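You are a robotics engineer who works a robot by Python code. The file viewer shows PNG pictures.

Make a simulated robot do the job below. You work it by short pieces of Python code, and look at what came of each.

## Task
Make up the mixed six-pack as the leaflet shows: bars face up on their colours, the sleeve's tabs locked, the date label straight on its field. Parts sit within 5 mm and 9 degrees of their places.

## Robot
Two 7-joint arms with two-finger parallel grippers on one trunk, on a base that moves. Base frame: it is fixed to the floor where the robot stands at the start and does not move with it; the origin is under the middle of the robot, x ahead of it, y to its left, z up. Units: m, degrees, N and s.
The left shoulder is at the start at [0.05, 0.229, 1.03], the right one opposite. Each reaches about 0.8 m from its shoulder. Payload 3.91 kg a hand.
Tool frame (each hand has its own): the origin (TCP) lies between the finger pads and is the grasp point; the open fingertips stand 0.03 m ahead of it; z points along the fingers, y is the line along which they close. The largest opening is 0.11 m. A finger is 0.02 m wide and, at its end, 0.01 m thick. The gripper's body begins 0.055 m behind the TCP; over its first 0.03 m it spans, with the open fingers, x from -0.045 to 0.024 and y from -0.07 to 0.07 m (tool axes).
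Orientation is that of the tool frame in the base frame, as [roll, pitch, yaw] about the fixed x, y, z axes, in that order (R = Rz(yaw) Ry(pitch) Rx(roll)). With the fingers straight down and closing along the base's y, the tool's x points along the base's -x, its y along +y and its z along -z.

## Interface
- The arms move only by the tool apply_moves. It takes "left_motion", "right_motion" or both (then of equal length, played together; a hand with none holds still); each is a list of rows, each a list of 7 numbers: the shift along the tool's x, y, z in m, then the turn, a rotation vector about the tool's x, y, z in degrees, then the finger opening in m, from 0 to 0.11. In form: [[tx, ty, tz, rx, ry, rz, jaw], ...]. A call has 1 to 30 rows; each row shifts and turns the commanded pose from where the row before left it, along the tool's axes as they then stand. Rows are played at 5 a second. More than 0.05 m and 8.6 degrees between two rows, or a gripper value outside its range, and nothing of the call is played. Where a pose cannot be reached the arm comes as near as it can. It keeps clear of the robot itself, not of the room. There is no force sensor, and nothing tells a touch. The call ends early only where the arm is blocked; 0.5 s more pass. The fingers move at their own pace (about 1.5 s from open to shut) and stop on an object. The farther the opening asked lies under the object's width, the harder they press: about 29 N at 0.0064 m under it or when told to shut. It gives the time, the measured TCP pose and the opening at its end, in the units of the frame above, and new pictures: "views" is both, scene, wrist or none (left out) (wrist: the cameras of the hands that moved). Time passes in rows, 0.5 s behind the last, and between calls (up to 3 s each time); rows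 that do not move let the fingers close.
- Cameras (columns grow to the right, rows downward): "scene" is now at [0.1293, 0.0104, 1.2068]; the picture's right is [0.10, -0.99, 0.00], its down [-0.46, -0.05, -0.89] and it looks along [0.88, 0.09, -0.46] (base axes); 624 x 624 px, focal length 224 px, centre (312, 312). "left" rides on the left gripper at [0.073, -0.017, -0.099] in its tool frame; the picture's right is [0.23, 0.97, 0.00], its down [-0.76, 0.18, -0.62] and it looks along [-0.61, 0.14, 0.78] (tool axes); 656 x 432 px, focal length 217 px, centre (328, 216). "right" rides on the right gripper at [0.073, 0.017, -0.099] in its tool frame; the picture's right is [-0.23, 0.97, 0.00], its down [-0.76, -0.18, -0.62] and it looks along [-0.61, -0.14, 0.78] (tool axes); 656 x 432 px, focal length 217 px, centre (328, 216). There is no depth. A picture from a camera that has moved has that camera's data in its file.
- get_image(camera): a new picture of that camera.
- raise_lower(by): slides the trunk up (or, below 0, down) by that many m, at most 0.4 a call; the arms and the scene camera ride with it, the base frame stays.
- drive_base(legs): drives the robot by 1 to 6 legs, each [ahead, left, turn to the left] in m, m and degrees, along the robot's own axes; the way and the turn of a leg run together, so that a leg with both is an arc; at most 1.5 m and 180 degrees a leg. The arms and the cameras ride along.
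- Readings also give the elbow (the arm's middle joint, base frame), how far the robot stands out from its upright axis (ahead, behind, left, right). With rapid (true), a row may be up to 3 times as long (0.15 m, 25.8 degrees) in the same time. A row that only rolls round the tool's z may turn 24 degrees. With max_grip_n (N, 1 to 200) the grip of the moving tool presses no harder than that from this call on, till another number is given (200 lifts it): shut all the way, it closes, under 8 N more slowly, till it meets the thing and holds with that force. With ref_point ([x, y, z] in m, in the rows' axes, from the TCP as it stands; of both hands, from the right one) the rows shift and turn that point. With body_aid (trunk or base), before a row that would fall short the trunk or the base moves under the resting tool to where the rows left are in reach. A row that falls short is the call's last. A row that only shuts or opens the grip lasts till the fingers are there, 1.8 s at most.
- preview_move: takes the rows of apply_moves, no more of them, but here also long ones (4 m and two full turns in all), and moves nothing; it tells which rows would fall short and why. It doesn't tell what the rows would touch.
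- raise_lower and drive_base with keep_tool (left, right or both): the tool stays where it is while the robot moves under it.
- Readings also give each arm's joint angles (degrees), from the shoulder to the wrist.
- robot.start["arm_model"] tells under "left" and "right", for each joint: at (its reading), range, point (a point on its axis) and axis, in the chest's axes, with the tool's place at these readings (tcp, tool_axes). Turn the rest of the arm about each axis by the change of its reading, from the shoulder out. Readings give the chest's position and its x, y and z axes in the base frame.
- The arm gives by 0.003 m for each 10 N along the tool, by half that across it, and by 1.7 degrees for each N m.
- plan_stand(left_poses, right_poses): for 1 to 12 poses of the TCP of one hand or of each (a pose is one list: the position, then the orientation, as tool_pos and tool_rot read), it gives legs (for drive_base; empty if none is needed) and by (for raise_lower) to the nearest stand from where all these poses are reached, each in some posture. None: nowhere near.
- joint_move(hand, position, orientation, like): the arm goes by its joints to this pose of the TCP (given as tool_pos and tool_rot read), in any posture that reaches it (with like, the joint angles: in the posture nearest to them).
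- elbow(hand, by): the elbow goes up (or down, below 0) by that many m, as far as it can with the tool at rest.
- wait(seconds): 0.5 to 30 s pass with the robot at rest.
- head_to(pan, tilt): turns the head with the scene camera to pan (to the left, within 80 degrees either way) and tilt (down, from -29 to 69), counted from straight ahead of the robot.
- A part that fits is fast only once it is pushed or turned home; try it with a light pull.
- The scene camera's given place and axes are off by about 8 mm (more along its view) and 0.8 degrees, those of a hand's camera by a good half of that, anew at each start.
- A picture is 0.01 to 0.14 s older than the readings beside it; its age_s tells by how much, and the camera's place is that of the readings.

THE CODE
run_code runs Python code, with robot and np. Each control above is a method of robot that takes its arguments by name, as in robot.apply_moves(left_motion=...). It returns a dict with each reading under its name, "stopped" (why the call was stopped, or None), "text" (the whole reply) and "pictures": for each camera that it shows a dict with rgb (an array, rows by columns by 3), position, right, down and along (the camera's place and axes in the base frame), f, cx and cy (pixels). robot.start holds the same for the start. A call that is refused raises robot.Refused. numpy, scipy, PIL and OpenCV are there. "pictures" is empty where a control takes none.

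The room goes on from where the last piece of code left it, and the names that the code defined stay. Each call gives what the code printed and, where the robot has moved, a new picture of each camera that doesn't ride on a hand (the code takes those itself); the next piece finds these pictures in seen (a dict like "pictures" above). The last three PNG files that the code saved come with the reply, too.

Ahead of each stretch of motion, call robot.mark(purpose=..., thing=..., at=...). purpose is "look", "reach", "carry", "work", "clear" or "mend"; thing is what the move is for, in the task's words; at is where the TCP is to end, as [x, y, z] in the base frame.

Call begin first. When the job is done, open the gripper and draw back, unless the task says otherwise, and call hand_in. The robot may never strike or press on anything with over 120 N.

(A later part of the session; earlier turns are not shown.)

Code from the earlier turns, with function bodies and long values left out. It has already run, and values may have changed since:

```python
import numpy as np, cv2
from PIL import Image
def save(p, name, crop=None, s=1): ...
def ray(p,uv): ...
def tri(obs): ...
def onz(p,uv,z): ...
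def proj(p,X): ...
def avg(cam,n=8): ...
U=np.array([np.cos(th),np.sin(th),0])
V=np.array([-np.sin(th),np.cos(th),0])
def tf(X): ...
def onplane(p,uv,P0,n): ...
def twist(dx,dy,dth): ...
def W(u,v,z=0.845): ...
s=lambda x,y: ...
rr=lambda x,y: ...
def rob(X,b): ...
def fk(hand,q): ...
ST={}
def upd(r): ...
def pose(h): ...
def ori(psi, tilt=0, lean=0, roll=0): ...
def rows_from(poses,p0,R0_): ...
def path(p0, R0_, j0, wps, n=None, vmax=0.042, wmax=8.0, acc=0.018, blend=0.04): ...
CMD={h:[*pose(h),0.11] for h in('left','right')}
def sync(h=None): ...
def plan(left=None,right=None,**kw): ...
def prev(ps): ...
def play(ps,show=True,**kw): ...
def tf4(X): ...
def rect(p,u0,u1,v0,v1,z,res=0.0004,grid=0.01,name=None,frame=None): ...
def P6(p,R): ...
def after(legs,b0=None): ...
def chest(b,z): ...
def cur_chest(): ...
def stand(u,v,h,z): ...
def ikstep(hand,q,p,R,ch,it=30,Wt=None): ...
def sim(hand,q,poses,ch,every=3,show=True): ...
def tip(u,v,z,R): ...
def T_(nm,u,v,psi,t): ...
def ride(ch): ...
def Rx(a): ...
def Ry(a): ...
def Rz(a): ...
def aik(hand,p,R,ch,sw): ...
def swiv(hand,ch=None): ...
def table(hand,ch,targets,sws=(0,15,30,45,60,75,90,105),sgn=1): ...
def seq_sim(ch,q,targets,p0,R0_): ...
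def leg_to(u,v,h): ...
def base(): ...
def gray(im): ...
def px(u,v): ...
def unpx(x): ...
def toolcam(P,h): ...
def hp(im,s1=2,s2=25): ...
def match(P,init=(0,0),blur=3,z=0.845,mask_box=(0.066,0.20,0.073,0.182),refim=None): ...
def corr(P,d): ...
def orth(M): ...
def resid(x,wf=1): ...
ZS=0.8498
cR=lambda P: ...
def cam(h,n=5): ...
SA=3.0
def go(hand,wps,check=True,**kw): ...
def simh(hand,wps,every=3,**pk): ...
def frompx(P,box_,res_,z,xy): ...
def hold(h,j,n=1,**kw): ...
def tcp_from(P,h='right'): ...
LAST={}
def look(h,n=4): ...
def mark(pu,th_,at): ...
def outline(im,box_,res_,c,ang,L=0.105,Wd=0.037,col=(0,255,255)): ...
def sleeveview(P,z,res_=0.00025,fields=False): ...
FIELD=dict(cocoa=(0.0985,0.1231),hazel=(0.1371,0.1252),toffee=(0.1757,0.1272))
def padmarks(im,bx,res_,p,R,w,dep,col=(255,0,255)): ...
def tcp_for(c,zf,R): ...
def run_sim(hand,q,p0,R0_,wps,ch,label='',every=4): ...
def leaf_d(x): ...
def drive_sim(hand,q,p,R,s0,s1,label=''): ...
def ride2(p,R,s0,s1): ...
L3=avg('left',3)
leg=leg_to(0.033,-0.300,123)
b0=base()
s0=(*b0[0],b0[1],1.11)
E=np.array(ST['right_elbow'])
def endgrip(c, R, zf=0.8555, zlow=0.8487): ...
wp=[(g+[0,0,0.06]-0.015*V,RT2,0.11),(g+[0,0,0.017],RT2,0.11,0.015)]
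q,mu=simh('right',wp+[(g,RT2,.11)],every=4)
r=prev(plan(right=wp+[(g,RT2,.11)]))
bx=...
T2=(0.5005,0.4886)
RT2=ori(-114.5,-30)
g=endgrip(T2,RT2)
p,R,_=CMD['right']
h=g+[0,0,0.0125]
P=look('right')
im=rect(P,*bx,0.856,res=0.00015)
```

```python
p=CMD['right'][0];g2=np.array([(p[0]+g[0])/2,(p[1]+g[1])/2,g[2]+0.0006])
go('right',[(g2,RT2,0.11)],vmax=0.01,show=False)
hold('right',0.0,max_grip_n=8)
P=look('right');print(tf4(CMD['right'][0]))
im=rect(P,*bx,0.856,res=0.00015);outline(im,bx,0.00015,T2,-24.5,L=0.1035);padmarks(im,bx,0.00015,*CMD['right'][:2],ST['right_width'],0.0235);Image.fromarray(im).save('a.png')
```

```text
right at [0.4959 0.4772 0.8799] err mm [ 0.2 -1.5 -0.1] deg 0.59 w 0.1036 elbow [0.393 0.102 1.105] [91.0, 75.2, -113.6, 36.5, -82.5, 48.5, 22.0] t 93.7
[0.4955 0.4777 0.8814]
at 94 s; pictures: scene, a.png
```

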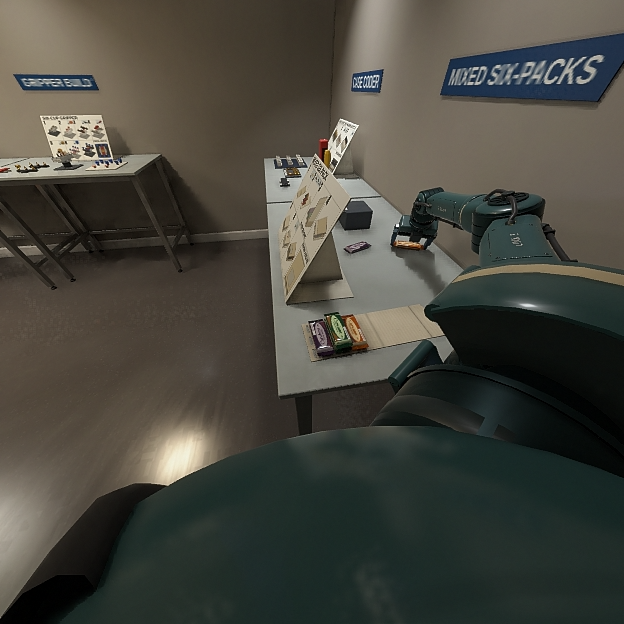

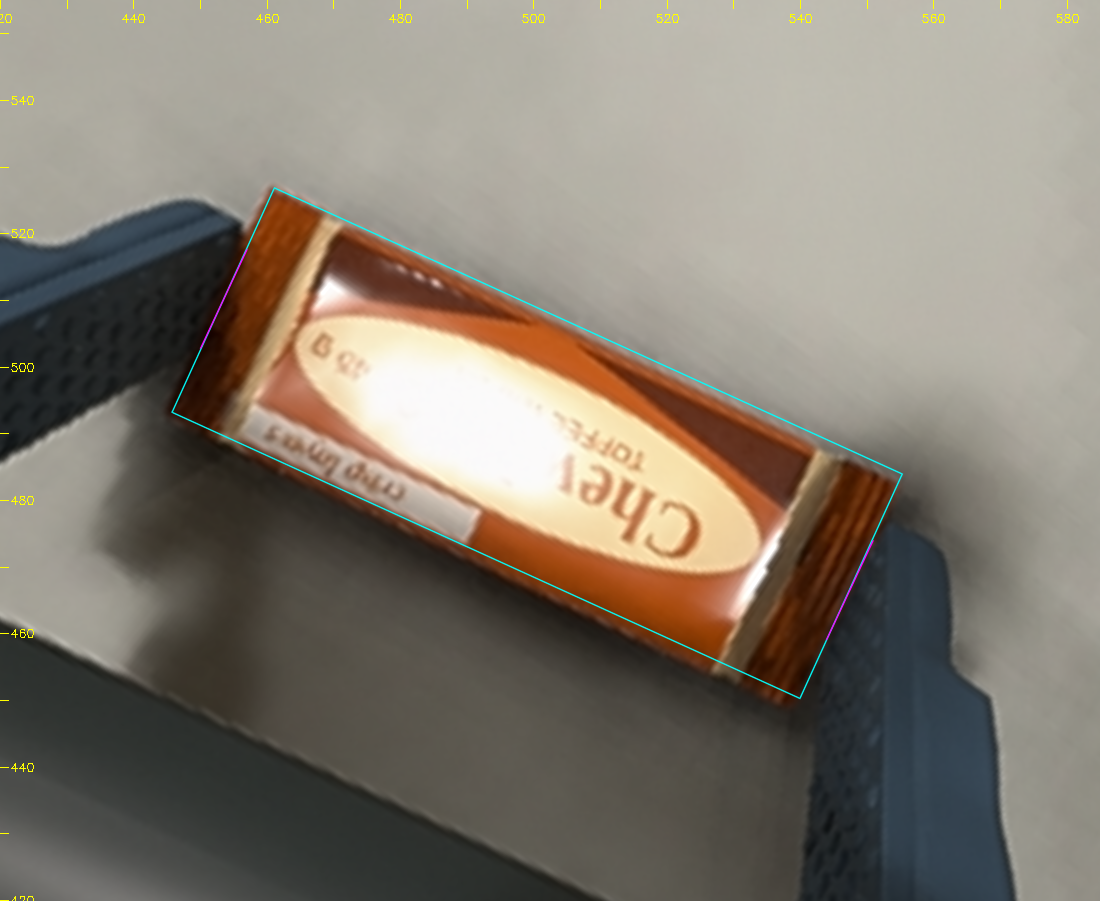

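```python
p,R,_=CMD['right'];OFF=R.T@(W(0.5,0.488,0.856)-p);print(OFF)
RP=ori(3,-30);f=FIELD['toffee'];gp=tcp_for((0.1767,0.1268),0.8745,RP);mark('carry','toffee bar',gp)
wp=[(p+[0,0,0.06]-0.02*V,ori(-110,-30),0),(W(0.37,0.19,0.965),ori(-45,-30),0),(gp+[0,0,0.055]+0.01*U,RP,0),(gp+[0,0,0.021]+0.001*U,RP,0,0.015)]
q,mu=simh('right',wp,every=5)
if mu<0.53:
    go('right',wp,blend=0.03)
    P=look('right');p,R,_=CMD['right'];c=tf4(p+R@OFF);print('bar',c,f)
    Image.fromarray(np.hstack([sleeveview(P,0.8745),sleeveview(P,c[2])])).save('a.png');save(P,'b.png',s=2)
```

```text
[-0.00304087 -0.00024222  0.02766646]
0 [0.495 0.473 0.897] q [  96.   78. -114.   41.  -86.   51.   22.] e 0.0 elb [0.405 0.094 1.113]
5 [0.44  0.338 0.952] q [ 112.  111. -102.   90.  -99.   69.    2.] e 0.0 elb [ 0.493 -0.05   1.073]
10 [0.357 0.187 0.964] q [113. 132. -94. 118. -83.  82. -29.] e 0.0 elb [ 0.498 -0.154  1.037]
15 [0.219 0.135 0.956] q [ 114.  121. -103.  131.  -74.   82.  -43.] e 0.0 elb [ 0.498 -0.096  1.049]
19 [0.189 0.128 0.921] q [ 113.  117. -112.  132.  -77.   74.  -46.] e 0.0 elb [ 0.497 -0.078  1.058]
right at [0.1905 0.1269 0.9204] err mm [ 1.6 -0.7 -0.6] deg 0.42 w 0.1035 elbow [ 0.496 -0.077  1.049] [116.6, 117.6, -114.1, 132.1, -78.1, 76.7, -45.1] t 98.2
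bar [0.1782 0.1268 0.8959] (0.1757, 0.1272)
at 98 s; pictures: scene, a.png, b.png
```

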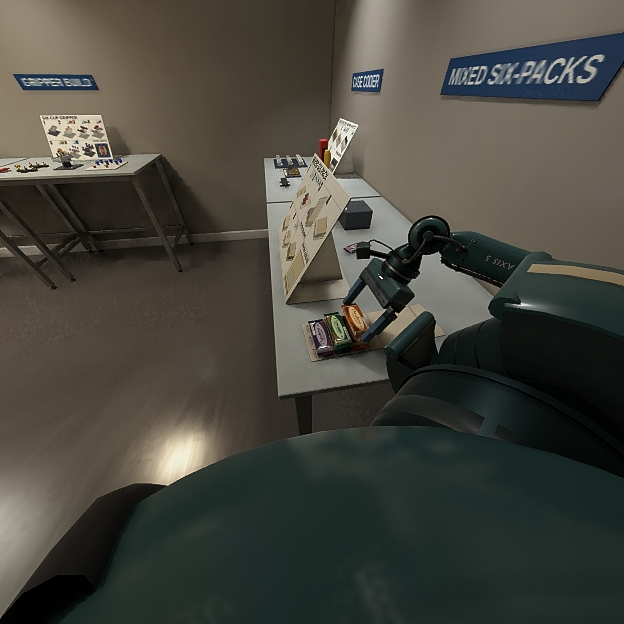

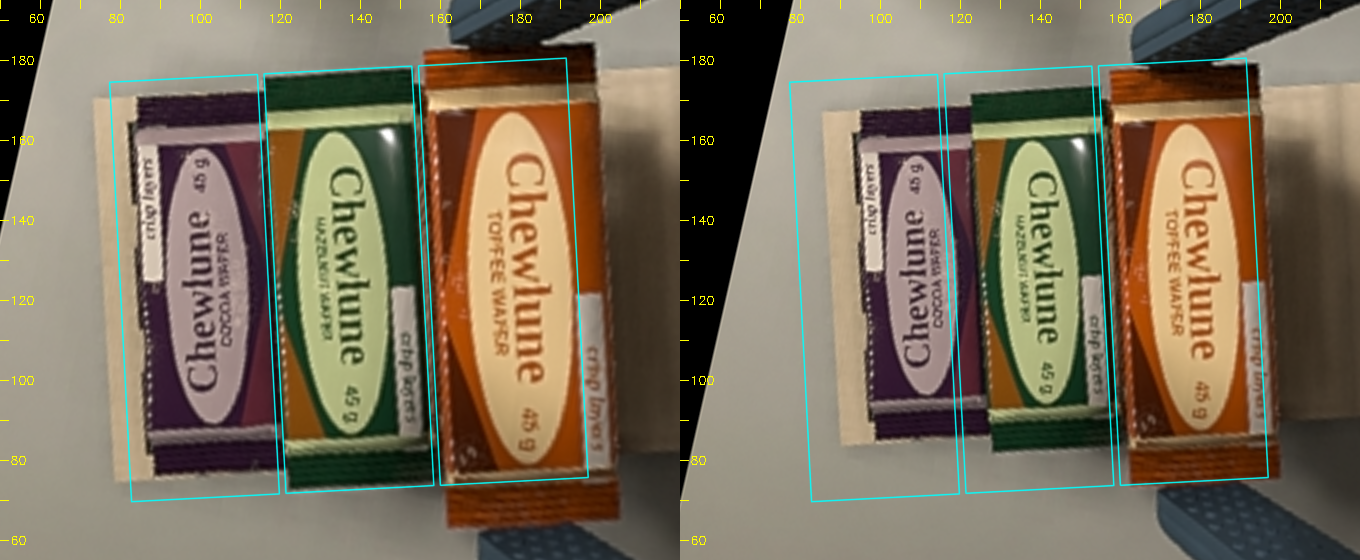

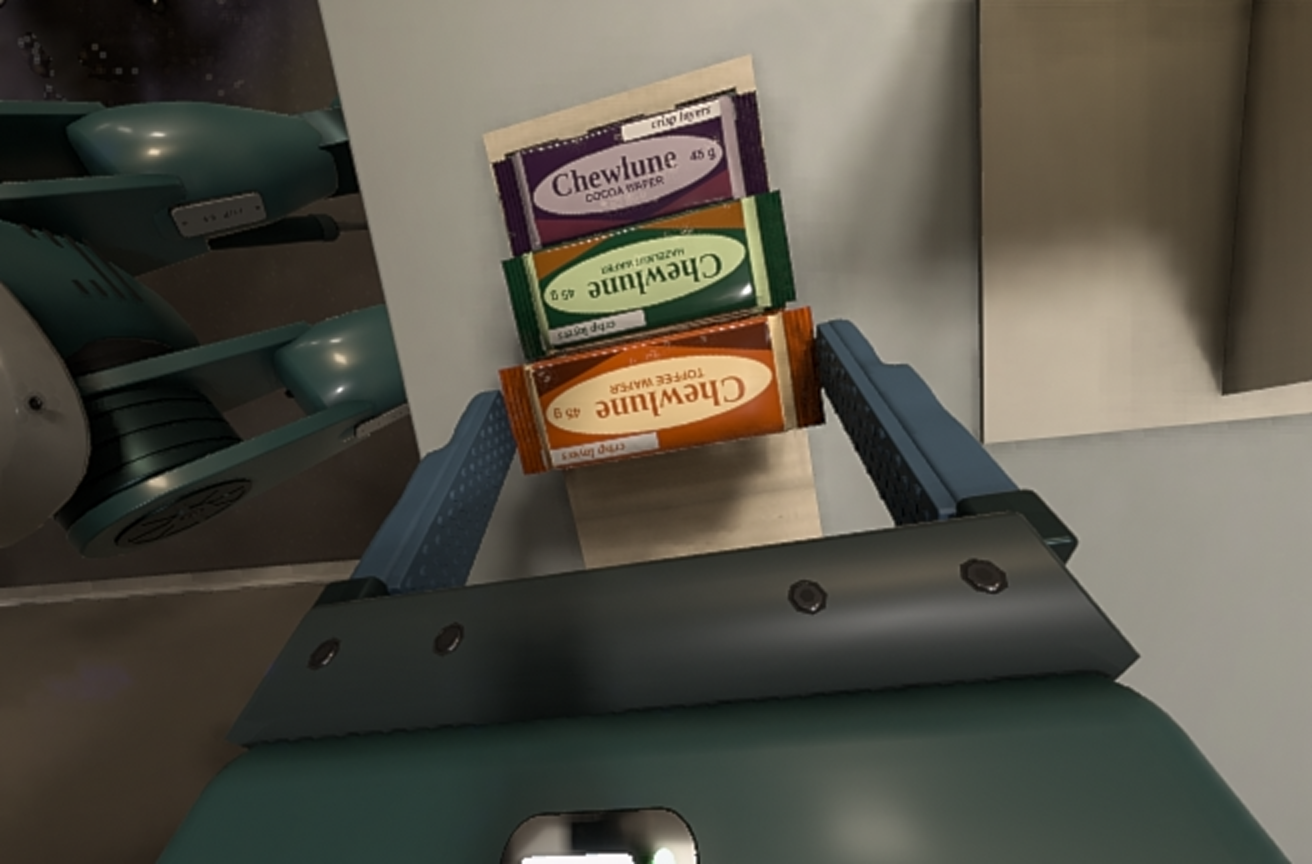

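```python
go('right',[(tcp_for((0.1765,0.1268),0.8742,RP),RP,0)],vmax=0.008)
P=look('right');p,R,_=CMD['right'];c=tf4(p+R@OFF);print('bar',c,f)
Image.fromarray(np.hstack([sleeveview(P,0.8745),sleeveview(P,0.859)])).save('a.png')
```

```text
right at [0.1873 0.1284 0.8982] err mm [-0.4  0.8 -1.5] deg 0.2 w 0.1035 elbow [ 0.497 -0.078  1.05 ] [114.9, 117.5, -117.9, 131.5, -80.3, 71.9, -47.1] t 99.2
bar [0.1766 0.1271 0.8746] (0.1757, 0.1272)
at 99 s; pictures: scene, a.png
```

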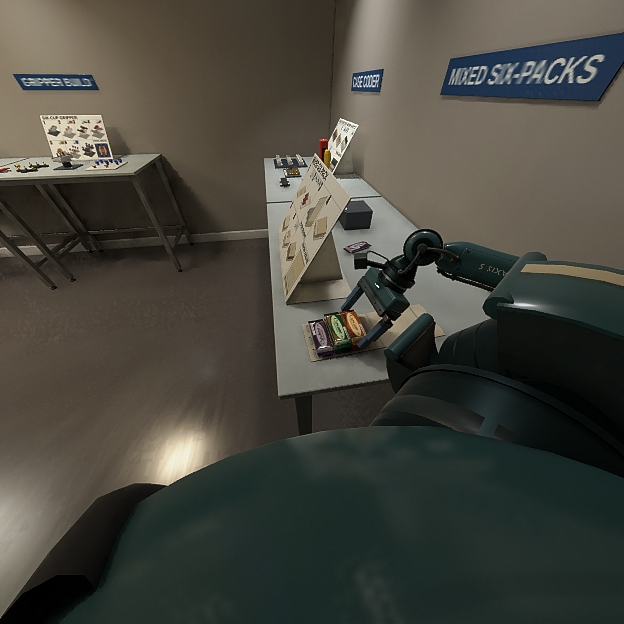

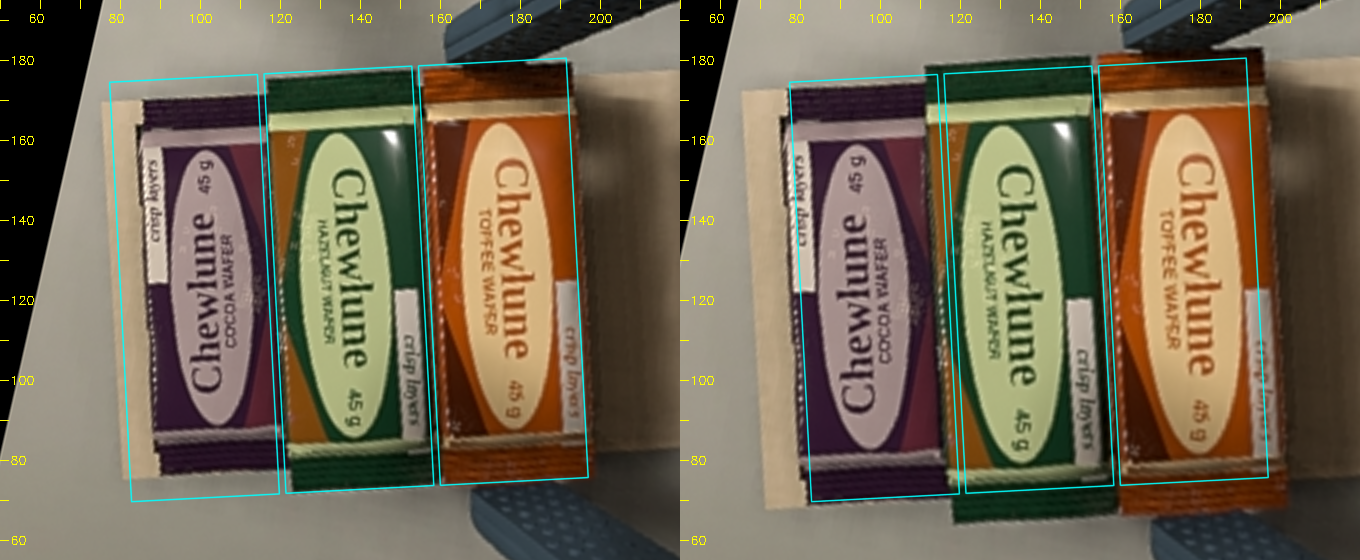

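```python
p,R,_=CMD['right'];mark('clear','toffee bar',p+[0,0,0.06])
hold('right',0.11,show=False)
C2=(0.3125,0.5055);RC2=ori(-68.7,-25);g=endgrip(C2,RC2);mark('reach','cocoa bar',g)
wp=[(p+[0,0,0.055],R,0.11,0.02),(W(0.335,0.18,0.965),ori(-30,-27),0.11),(g+[0,0,0.065]-0.03*V+0.01*U,RC2,0.11),(g+[0,0,0.015],RC2,0.11,0.015)]
q,mu=simh('right',wp+[(g,RC2,.11)],every=5)
r=prev(plan(right=wp))
if 'every row is in reach' in r['text'] and mu<0.53:
    go('right',wp,blend=0.035);P=look('right');print(tf4(CMD['right'][0]),'aim',tf4(g))
    bx=(0.23,0.395,0.44,0.57);im=rect(P,*bx,0.856,res=0.00015);outline(im,bx,0.00015,C2,21.3,L=0.1035);padmarks(im,bx,0.00015,*CMD['right'][:2],ST['right_width'],0.0235);Image.fromarray(im).save('a.png')
```

```text
0 [0.188 0.128 0.915] q [ 116.  117. -115.  132.  -78.   75.  -46.] e 0.0 elb [ 0.496 -0.077  1.05 ]
5 [0.275 0.159 0.961] q [ 117.  126. -100.  125.  -78.   87.  -39.] e 0.0 elb [ 0.497 -0.117  1.035]
10 [0.331 0.31  0.956] q [ 116.  108. -106.   98.  -88.   76.  -19.] e 0.0 elb [ 0.487 -0.03   1.074]
15 [0.324 0.467 0.936] q [ 108.   77. -116.   59.  -78.   60.   -9.] e 0.0 elb [0.402 0.097 1.131]
20 [0.316 0.497 0.88 ] q [  95.   68. -115.   44.  -66.   53.  -18.] e 0.0 elb [0.36  0.128 1.115]
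every row is in reach
right at [0.3192 0.495  0.8949] err mm [ 3.2 -1.6 -0. ] deg 0.47 w 0.1099 elbow [0.362 0.122 1.116] [94.5, 68.5, -111.3, 44.7, -69.4, 55.1, -16.5] t 104.4
[0.3194 0.4965 0.8944] aim [0.316  0.4966 0.8799]
at 104 s; pictures: scene, a.png
```

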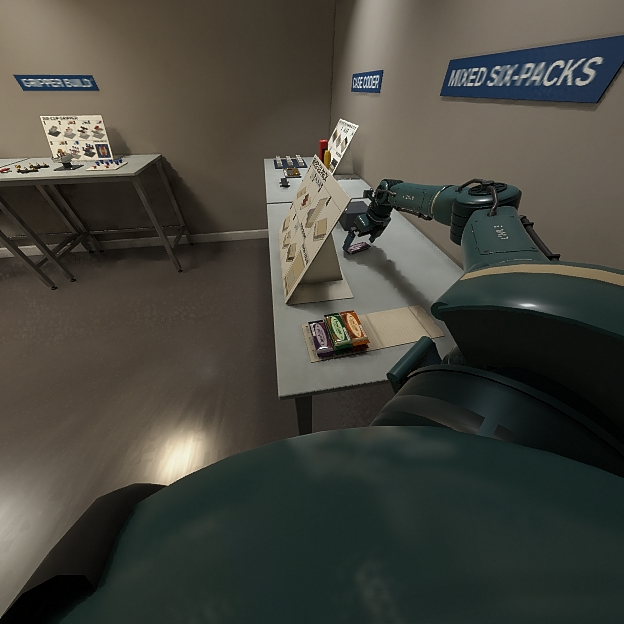

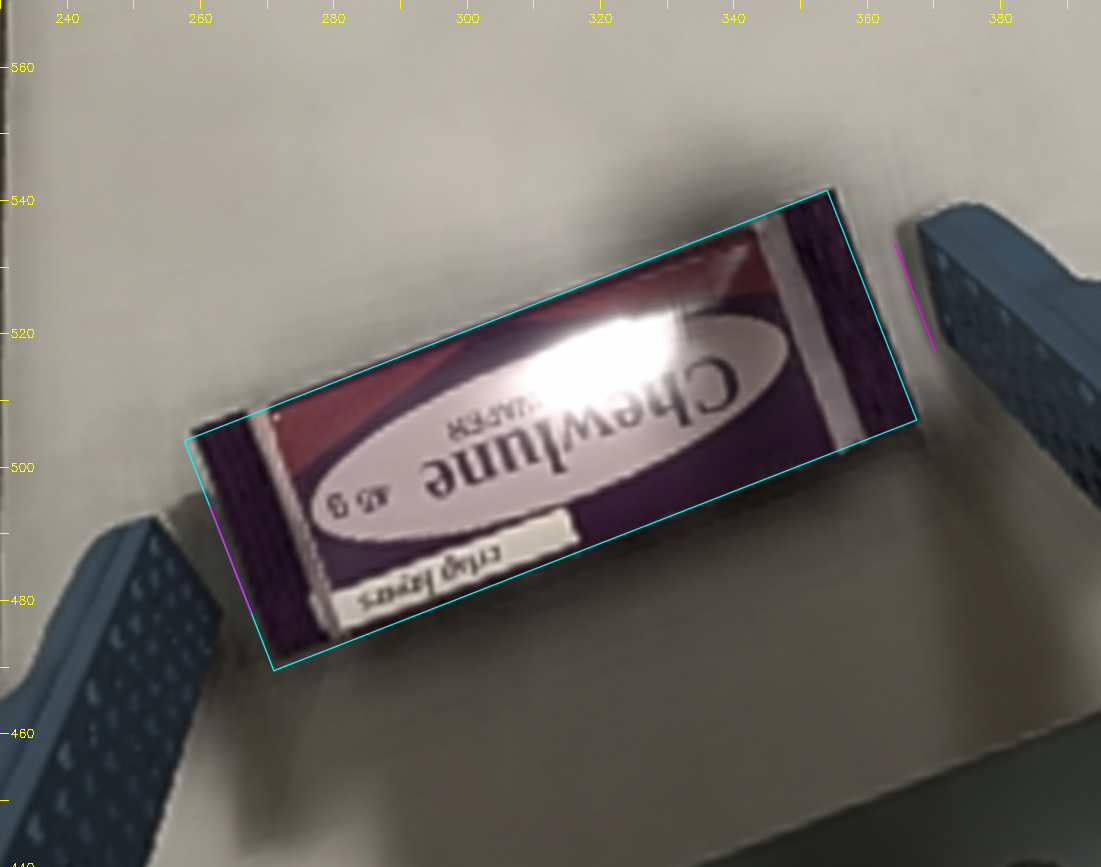

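```python
C2=(0.3132,0.5062);RC2=ori(-69,-25);g=endgrip(C2,RC2)+[0,0,0.0004]
play({'right':[(g+[0,0,0.012],RC2,.11),(g+[0,0,0.009],RC2,.11),(g+[0,0,0.004],RC2,.11),(g+[0,0,0.001],RC2,.11),(g,RC2,.11)]})
P=look('right');e=CMD['right'][1].T@(CMD['right'][0]-g);print(e)
if abs(e[1])<0.0028 and abs(e[2])<0.003:
    hold('right',0.0,max_grip_n=8);P=look('right');print(tf4(CMD['right'][0]))
im=rect(P,*bx,0.856,res=0.00015);outline(im,bx,0.00015,C2,21,L=0.1035);padmarks(im,bx,0.00015,*CMD['right'][:2],ST['right_width'],0.0235);Image.fromarray(im).save('a.png')
```

```text
right at [0.3154 0.4964 0.8814] err mm [-1.2 -0.9  1.1] deg 0.2 w 0.1098 elbow [0.363 0.128 1.112] [92.5, 68.2, -111.1, 44.8, -68.7, 53.3, -16.5] t 105.7
[ 0.00026593 -0.00157782 -0.00162562]
right at [0.3151 0.496  0.8814] err mm [-0.2 -0.3 -0.5] deg 0.15 w 0.1034 elbow [0.359 0.129 1.112] [92.5, 68.4, -111.2, 45.1, -68.8, 53.1, -16.2] t 106.7
[0.3154 0.4954 0.8807]
at 107 s; pictures: scene, a.png
```

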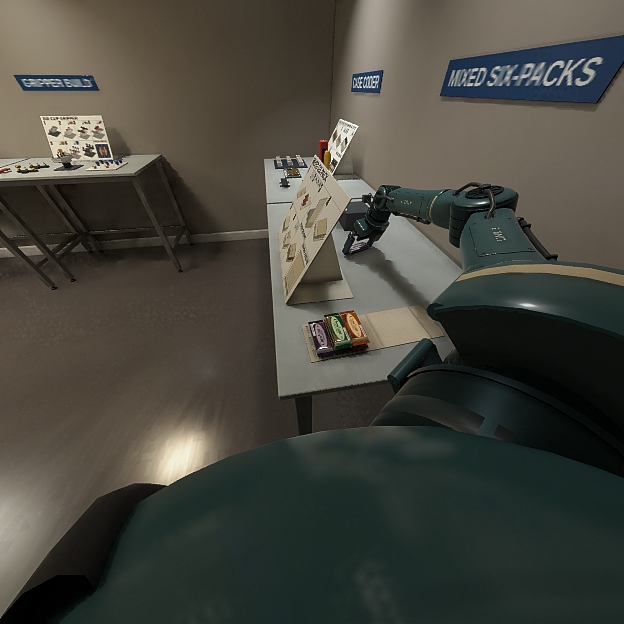

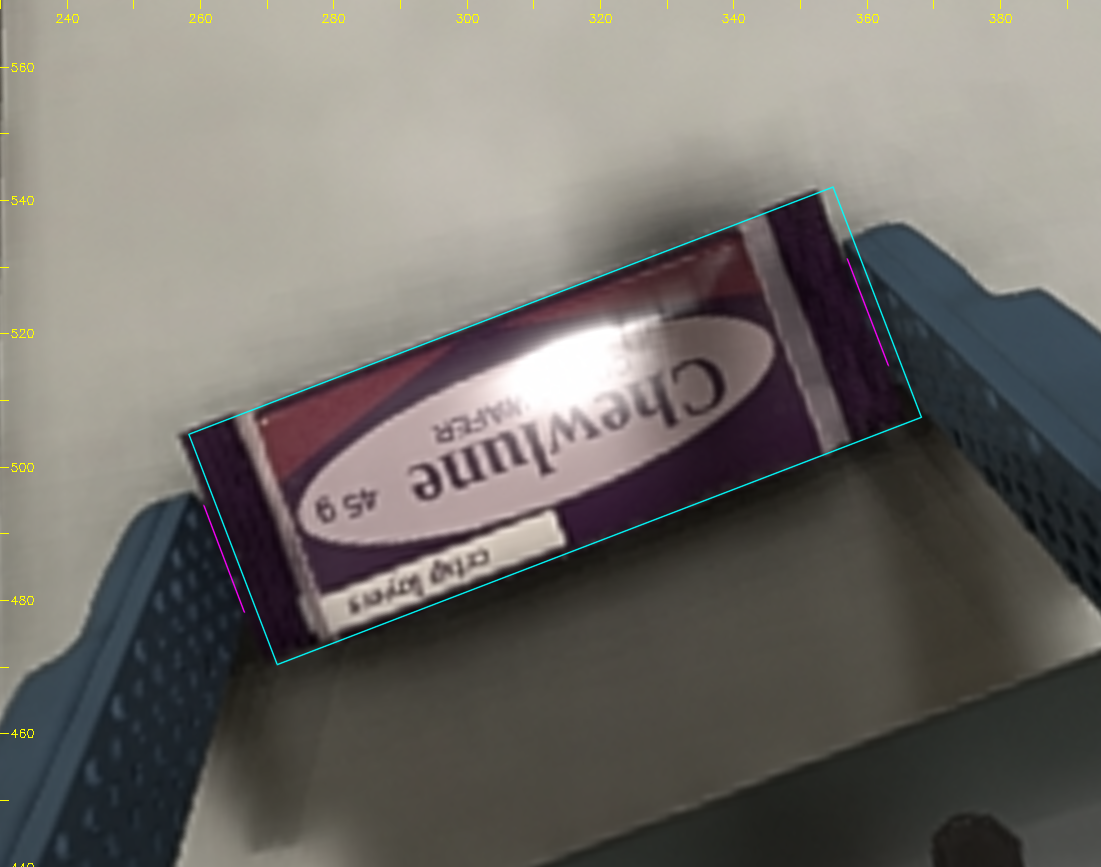

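```python
p,R,_=CMD['right'];OFF=R.T@(W(0.3115,0.5056,0.856)-p);print(OFF)
RP=ori(3,-25);f=FIELD['cocoa'];gp=tcp_for((0.0978,0.1226),0.8745,RP);mark('carry','cocoa bar',gp)
wp=[(p+[0,0,0.065]-0.03*V+0.012*U,ori(-66,-25),0),(W(0.335,0.16,0.965),ori(-22,-25),0),(gp+[0,0,0.055]+0.005*U,RP,0),(gp+[0,0,0.021]-0.001*U,RP,0,0.015)]
q,mu=simh('right',wp,every=5)
r=prev(plan(right=wp))
if 'every row is in reach' in r['text'] and mu<0.53:
    go('right',wp,blend=0.035)
    P=look('right');p,R,_=CMD['right'];c=tf4(p+R@OFF);print('bar',c,f)
    Image.fromarray(np.hstack([sleeveview(P,0.8745),sleeveview(P,c[2])])).save('a.png');save(P,'b.png',s=2)
```

```text
[-6.15001126e-04 -7.69995453e-06  2.69742480e-02]
0 [0.318 0.489 0.895] q [  96.   71. -111.   49.  -71.   55.  -15.] e 0.0 elb [0.374 0.119 1.119]
5 [0.331 0.327 0.954] q [ 113.  104. -105.   93.  -86.   74.  -22.] e 0.0 elb [ 0.481 -0.013  1.088]
10 [0.299 0.154 0.963] q [113. 127. -97. 124. -78.  89. -40.] e 0.0 elb [ 0.499 -0.129  1.044]
15 [0.121 0.124 0.953] q [ 114.  100. -109.  136.  -80.   73.  -24.] e 0.0 elb [0.473 0.004 1.094]
18 [0.108 0.123 0.92 ] q [ 110.   97. -114.  136.  -85.   66.  -23.] e 0.0 elb [0.467 0.016 1.1  ]
every row is in reach
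right at [0.11   0.1229 0.9196] err mm [ 2.3 -0.3 -0.6] deg 0.22 w 0.1036 elbow [0.47  0.016 1.095] [110.5, 97.2, -113.9, 136.2, -84.8, 66.3, -23.2] t 111.0
bar [0.0982 0.123  0.895 ] (0.0985, 0.1231)
at 111 s; pictures: scene, a.png, b.png
```

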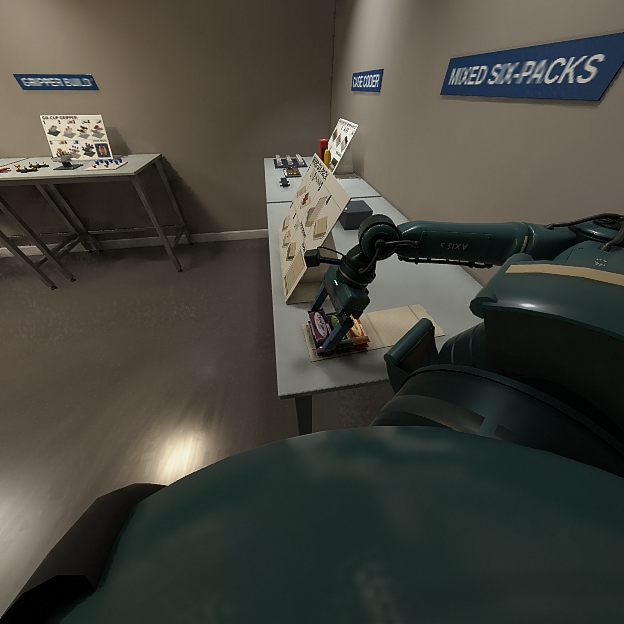

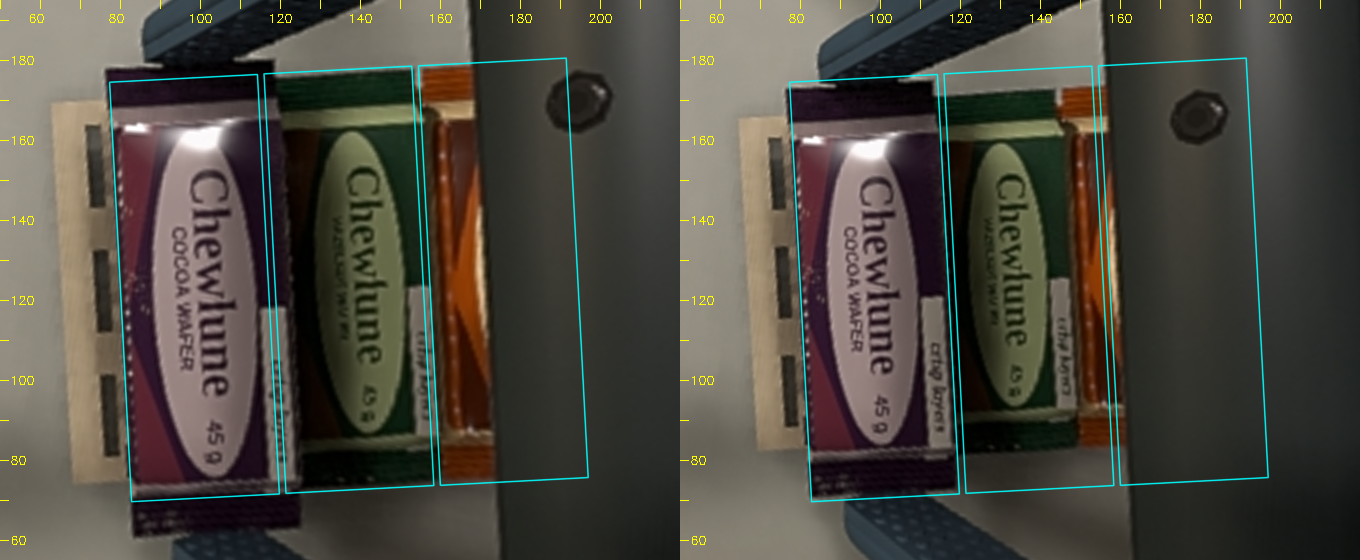

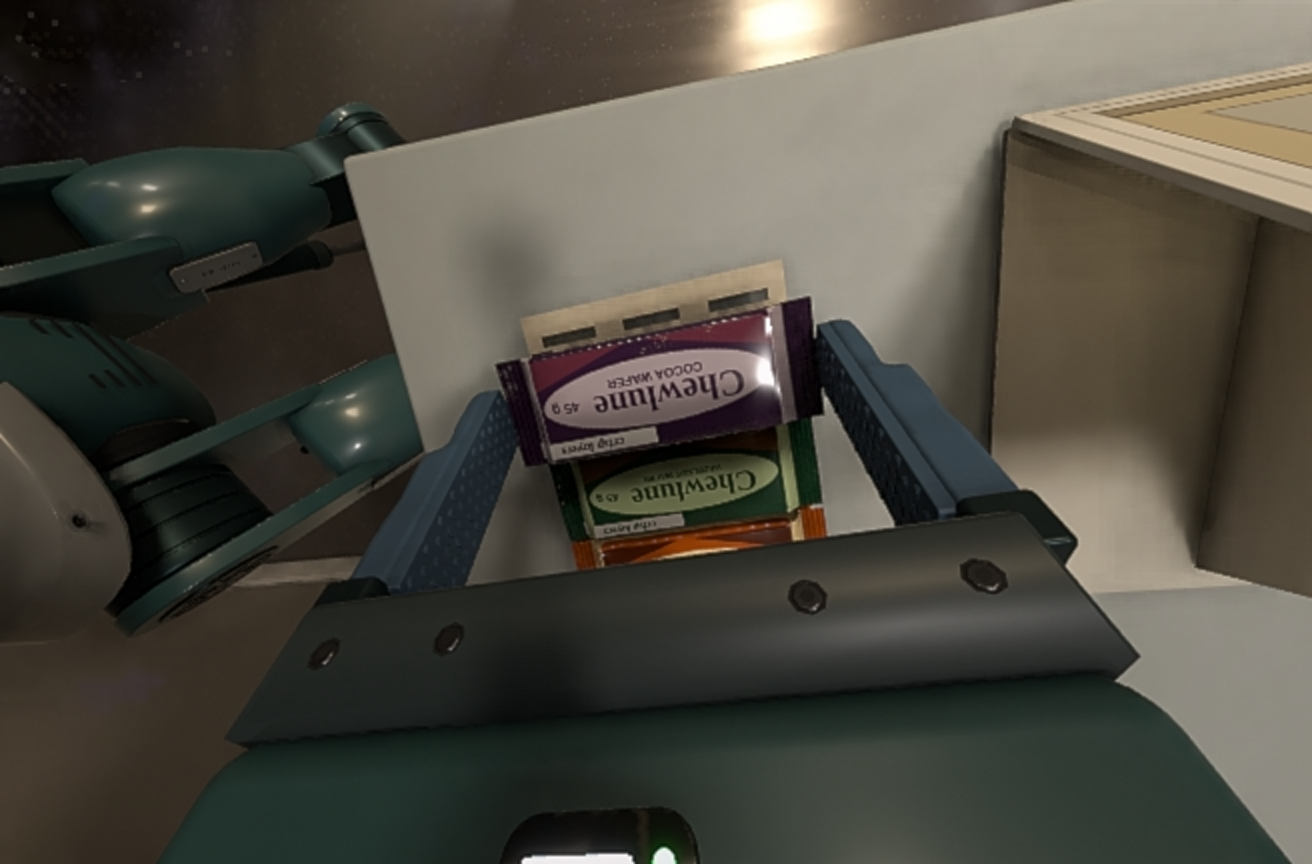

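```python
go('right',[(tcp_for((0.0985,0.1232),0.8742,RP),RP,0)],vmax=0.008)
P=look('right');p,R,_=CMD['right'];c=tf4(p+R@OFF);print('bar',c,f)
Image.fromarray(np.hstack([sleeveview(P,0.8745),sleeveview(P,ZS,fields=True)])).save('a.png');save(P,'b.png',(180,90,480,320),4)
```

```text
right at [0.108  0.1252 0.8988] err mm [-1.3  1.4 -0.1] deg 0.5 w 0.1035 elbow [0.466 0.019 1.096] [107.7, 96.6, -116.2, 135.6, -88.0, 62.3, -23.1] t 111.8
bar [0.097  0.1231 0.8746] (0.0985, 0.1231)
at 112 s; pictures: scene, a.png, b.png
```

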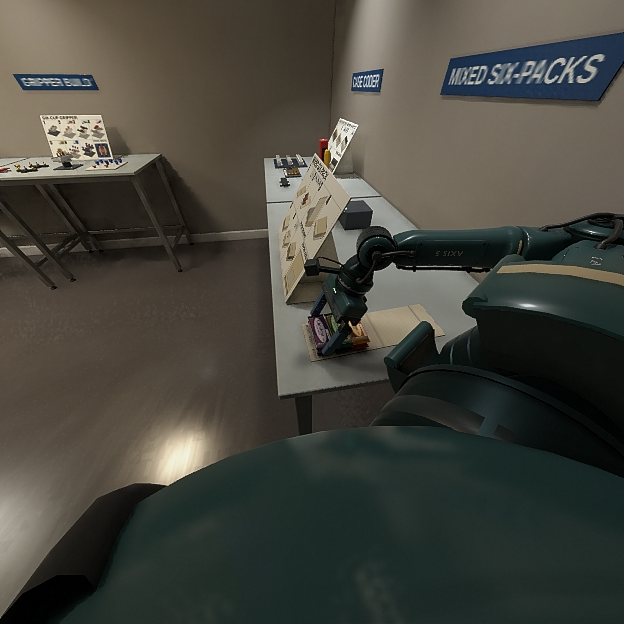

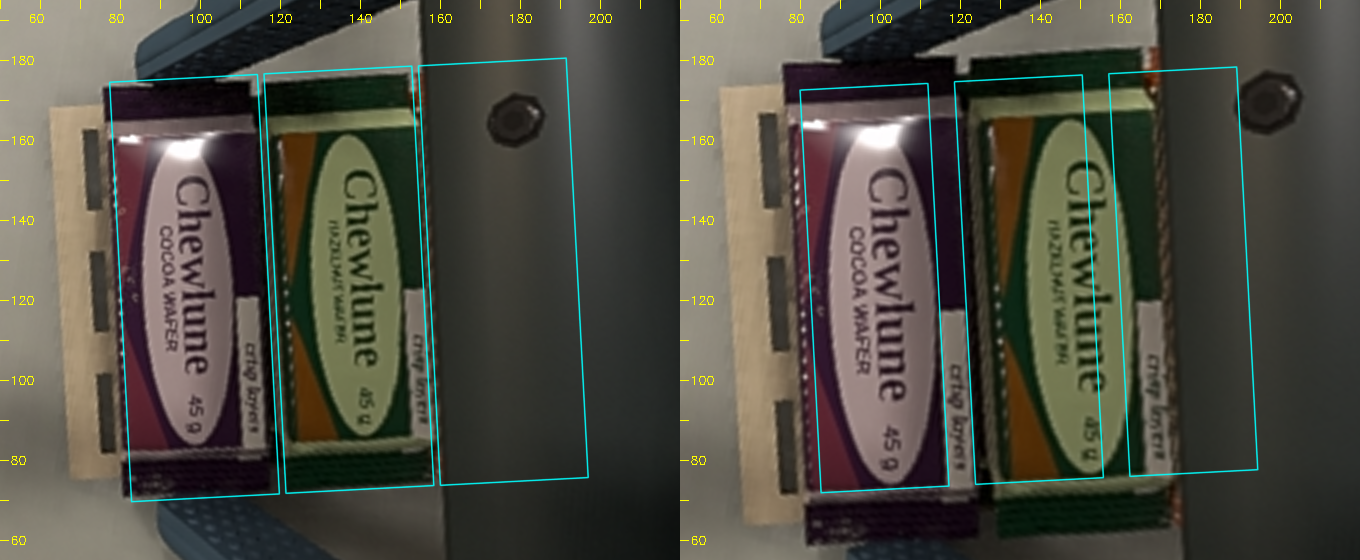

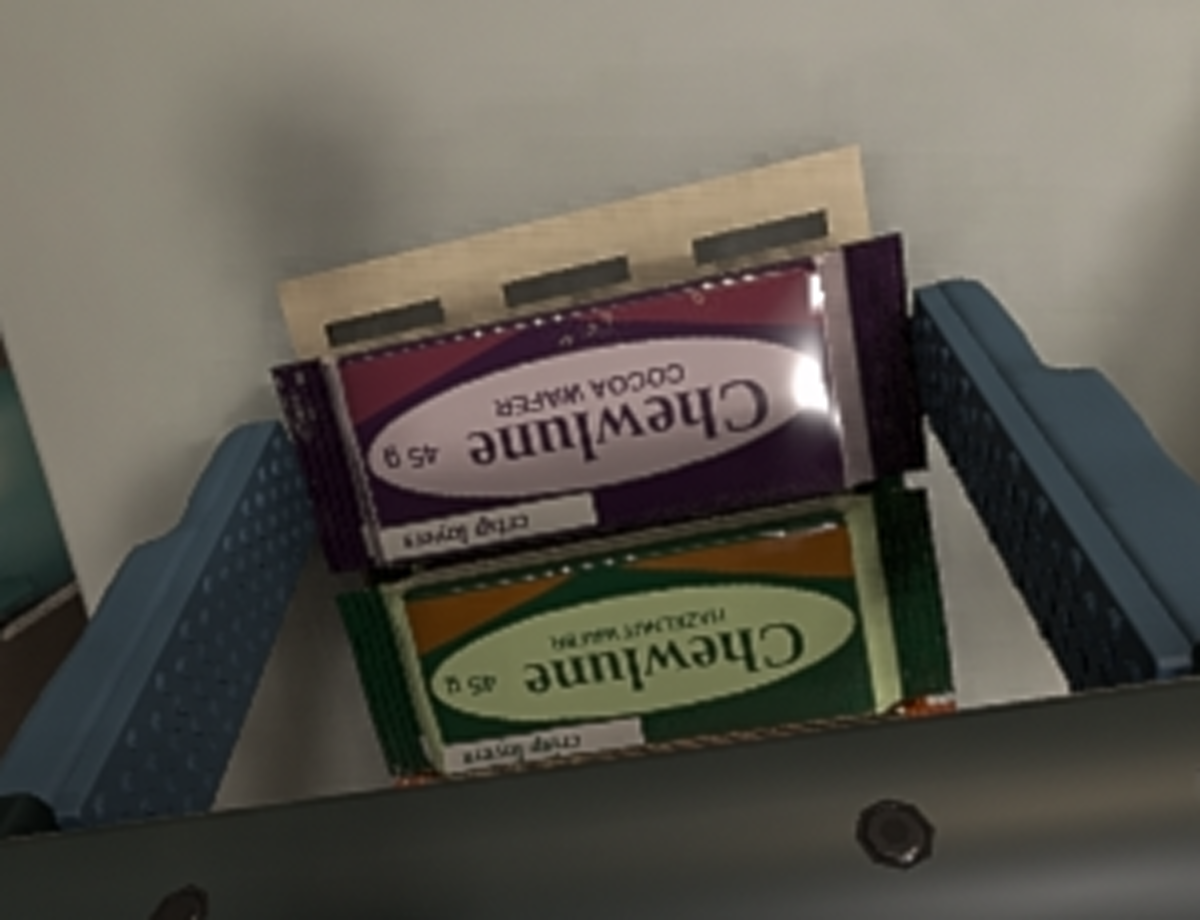

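```python
p,R,_=CMD['right'];p=p+0.0011*U
play({'right':[(p,R,0),(p,R,0),(p,R,0.11)]},show=False)
mark('clear','cocoa bar',p+[0,0,0.06])
SO=W(0.1975,0.1283,0);ES=np.cos(np.radians(SA))*U+np.sin(np.radians(SA))*V;EW=np.cross([0,0,1.],ES);EZ=np.array([0,0,1.])
def SW(s_,w,z): return SO+s_*ES+w*EW+z*EZ
def sf(X): d=np.array(X)-SO;return np.array([d@ES,d@EW,X[2]]).round(4)
RF=ori(93,0,2.3);PAD=np.array([0,-0.055,0.0297])
def by(pt,R,loc): return pt-R@np.array(loc)
g=by(SW(0.203,0,0.858),RF,PAD);mark('reach','sleeve flap',g)
wp=[(p+[0,0,0.055],R,0.11,0.02),(g+[0,0,0.06]-0.01*U,RF,0.11),(g,RF,0.11,0.015)]
q,mu=simh('right',wp,every=5)
if mu<0.53:
    go('right',wp,blend=0.035);P=look('right');p,R,_=CMD['right'];print('pad',sf(p+R@PAD),'reading',sf(pose('right')[0]+R@PAD))
    save(np.rot90(P['rgb'],2),'b.png',s=2)
    rect(P,0.0,0.23,-0.08,0.08,0.8503,res=0.0002,name='a.png',frame=(SO,ES,EW))
```

```text
0 [0.109 0.124 0.915] q [ 109.   97. -114.  136.  -86.   65.  -23.] e 0.0 elb [0.467 0.016 1.098]
5 [0.162 0.127 0.953] q [ 114.  104. -107.  133.  -76.   83.  -51.] e 0.0 elb [ 0.481 -0.012  1.085]
10 [0.259 0.132 0.951] q [ 115.  114. -102.  129.  -81.  100. -102.] e 0.0 elb [ 0.495 -0.06   1.065]
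15 [0.336 0.136 0.939] q [ 113.  123.  -99.  127.  -92.  104. -146.] e 0.0 elb [ 0.5   -0.108  1.05 ]
19 [0.347 0.136 0.89 ] q [ 112.  126. -108.  125.  -98.   96. -150.] e 0.0 elb [ 0.5   -0.124  1.046]
right at [0.3478 0.1361 0.89  ] err mm [ 1.2 -0.1  0.1] deg 0.36 w 0.1103 elbow [ 0.505 -0.126  1.084] [99.5, 124.4, -101.9, 125.1, -94.5, 88.5, -149.1] t 117.1
pad [ 0.2054 -0.0012  0.8569] reading [ 2.042e-01 -3.000e-04  8.580e-01]
at 117 s; pictures: scene, b.png, a.png
```

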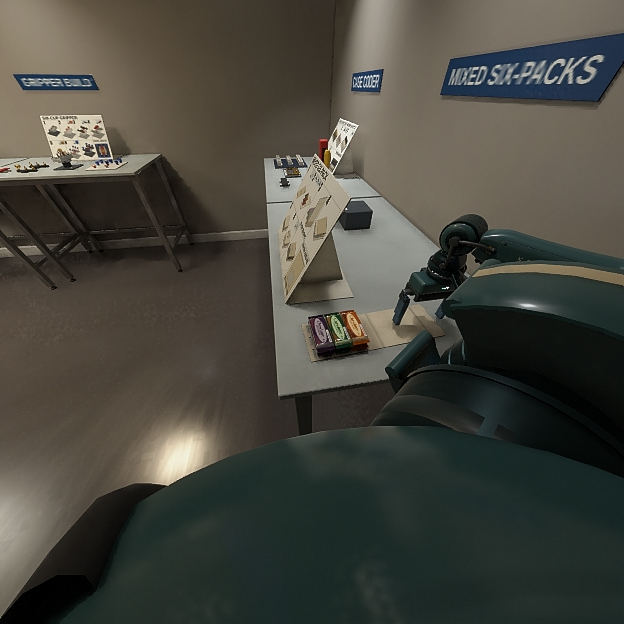

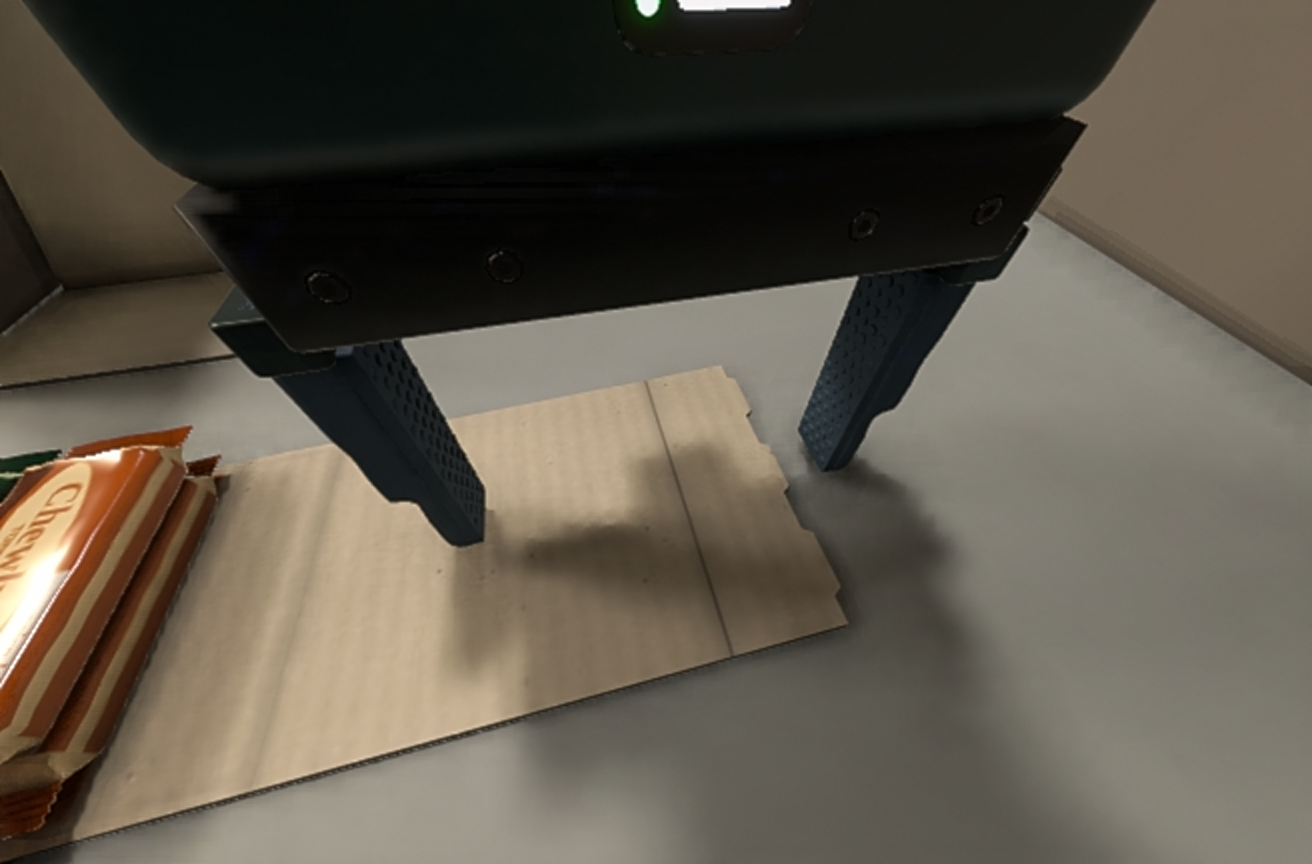

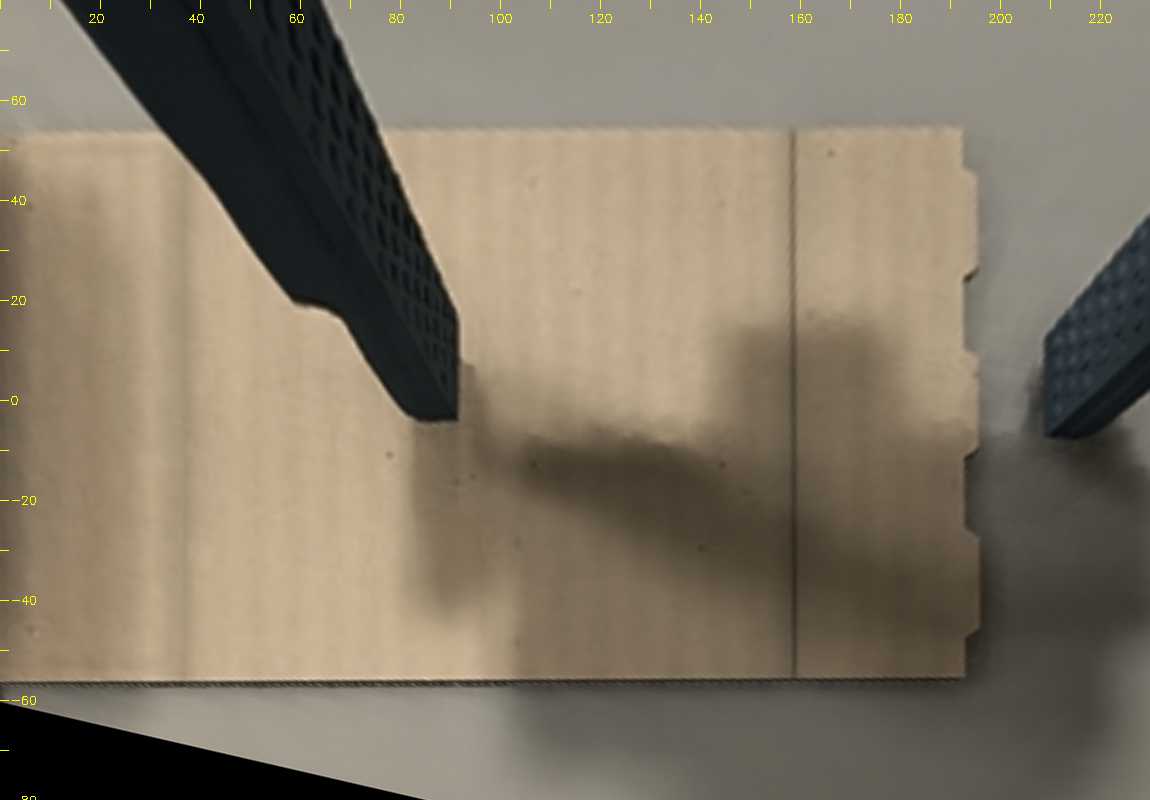

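```python
R14=LAST['right']
go('right',[(by(SW(0.2005,-0.0008,0.8478),RF,PAD),RF,0.11)],vmax=0.005)
def padlook(name='a.png',z=0.8503,bx=(0.07,0.23,-0.07,0.07),keep=False):
    c=[x.copy() if hasattr(x,'copy') else x for x in CMD['right']]
    P=look('right');p,R,_=CMD['right'];print('pad',sf(p+R@PAD),'reading',sf(pose('right')[0]+pose('right')[1]@PAD),'near',sf(p+R@[0,0.055,0.0297]))
    if keep: CMD['right']=c
    rect(P,*bx,z,res=0.00015,name=name,frame=(SO,ES,EW));return P
P=padlook();save(np.rot90(P['rgb'],2),'b.png',(340,170,460,280),8)
```

```text
right at [0.3435 0.1366 0.8822] err mm [-0.6  1.5  2.5] deg 0.73 w 0.1103 elbow [ 0.506 -0.119  1.085] [98.8, 123.4, -103.4, 125.6, -96.0, 87.0, -147.9] t 118.0
pad [ 0.2007 -0.0013  0.8509] reading [0.2003 0.0011 0.8509] near [ 0.0908 -0.0019  0.8539]
at 118 s; pictures: scene, a.png, b.png
```

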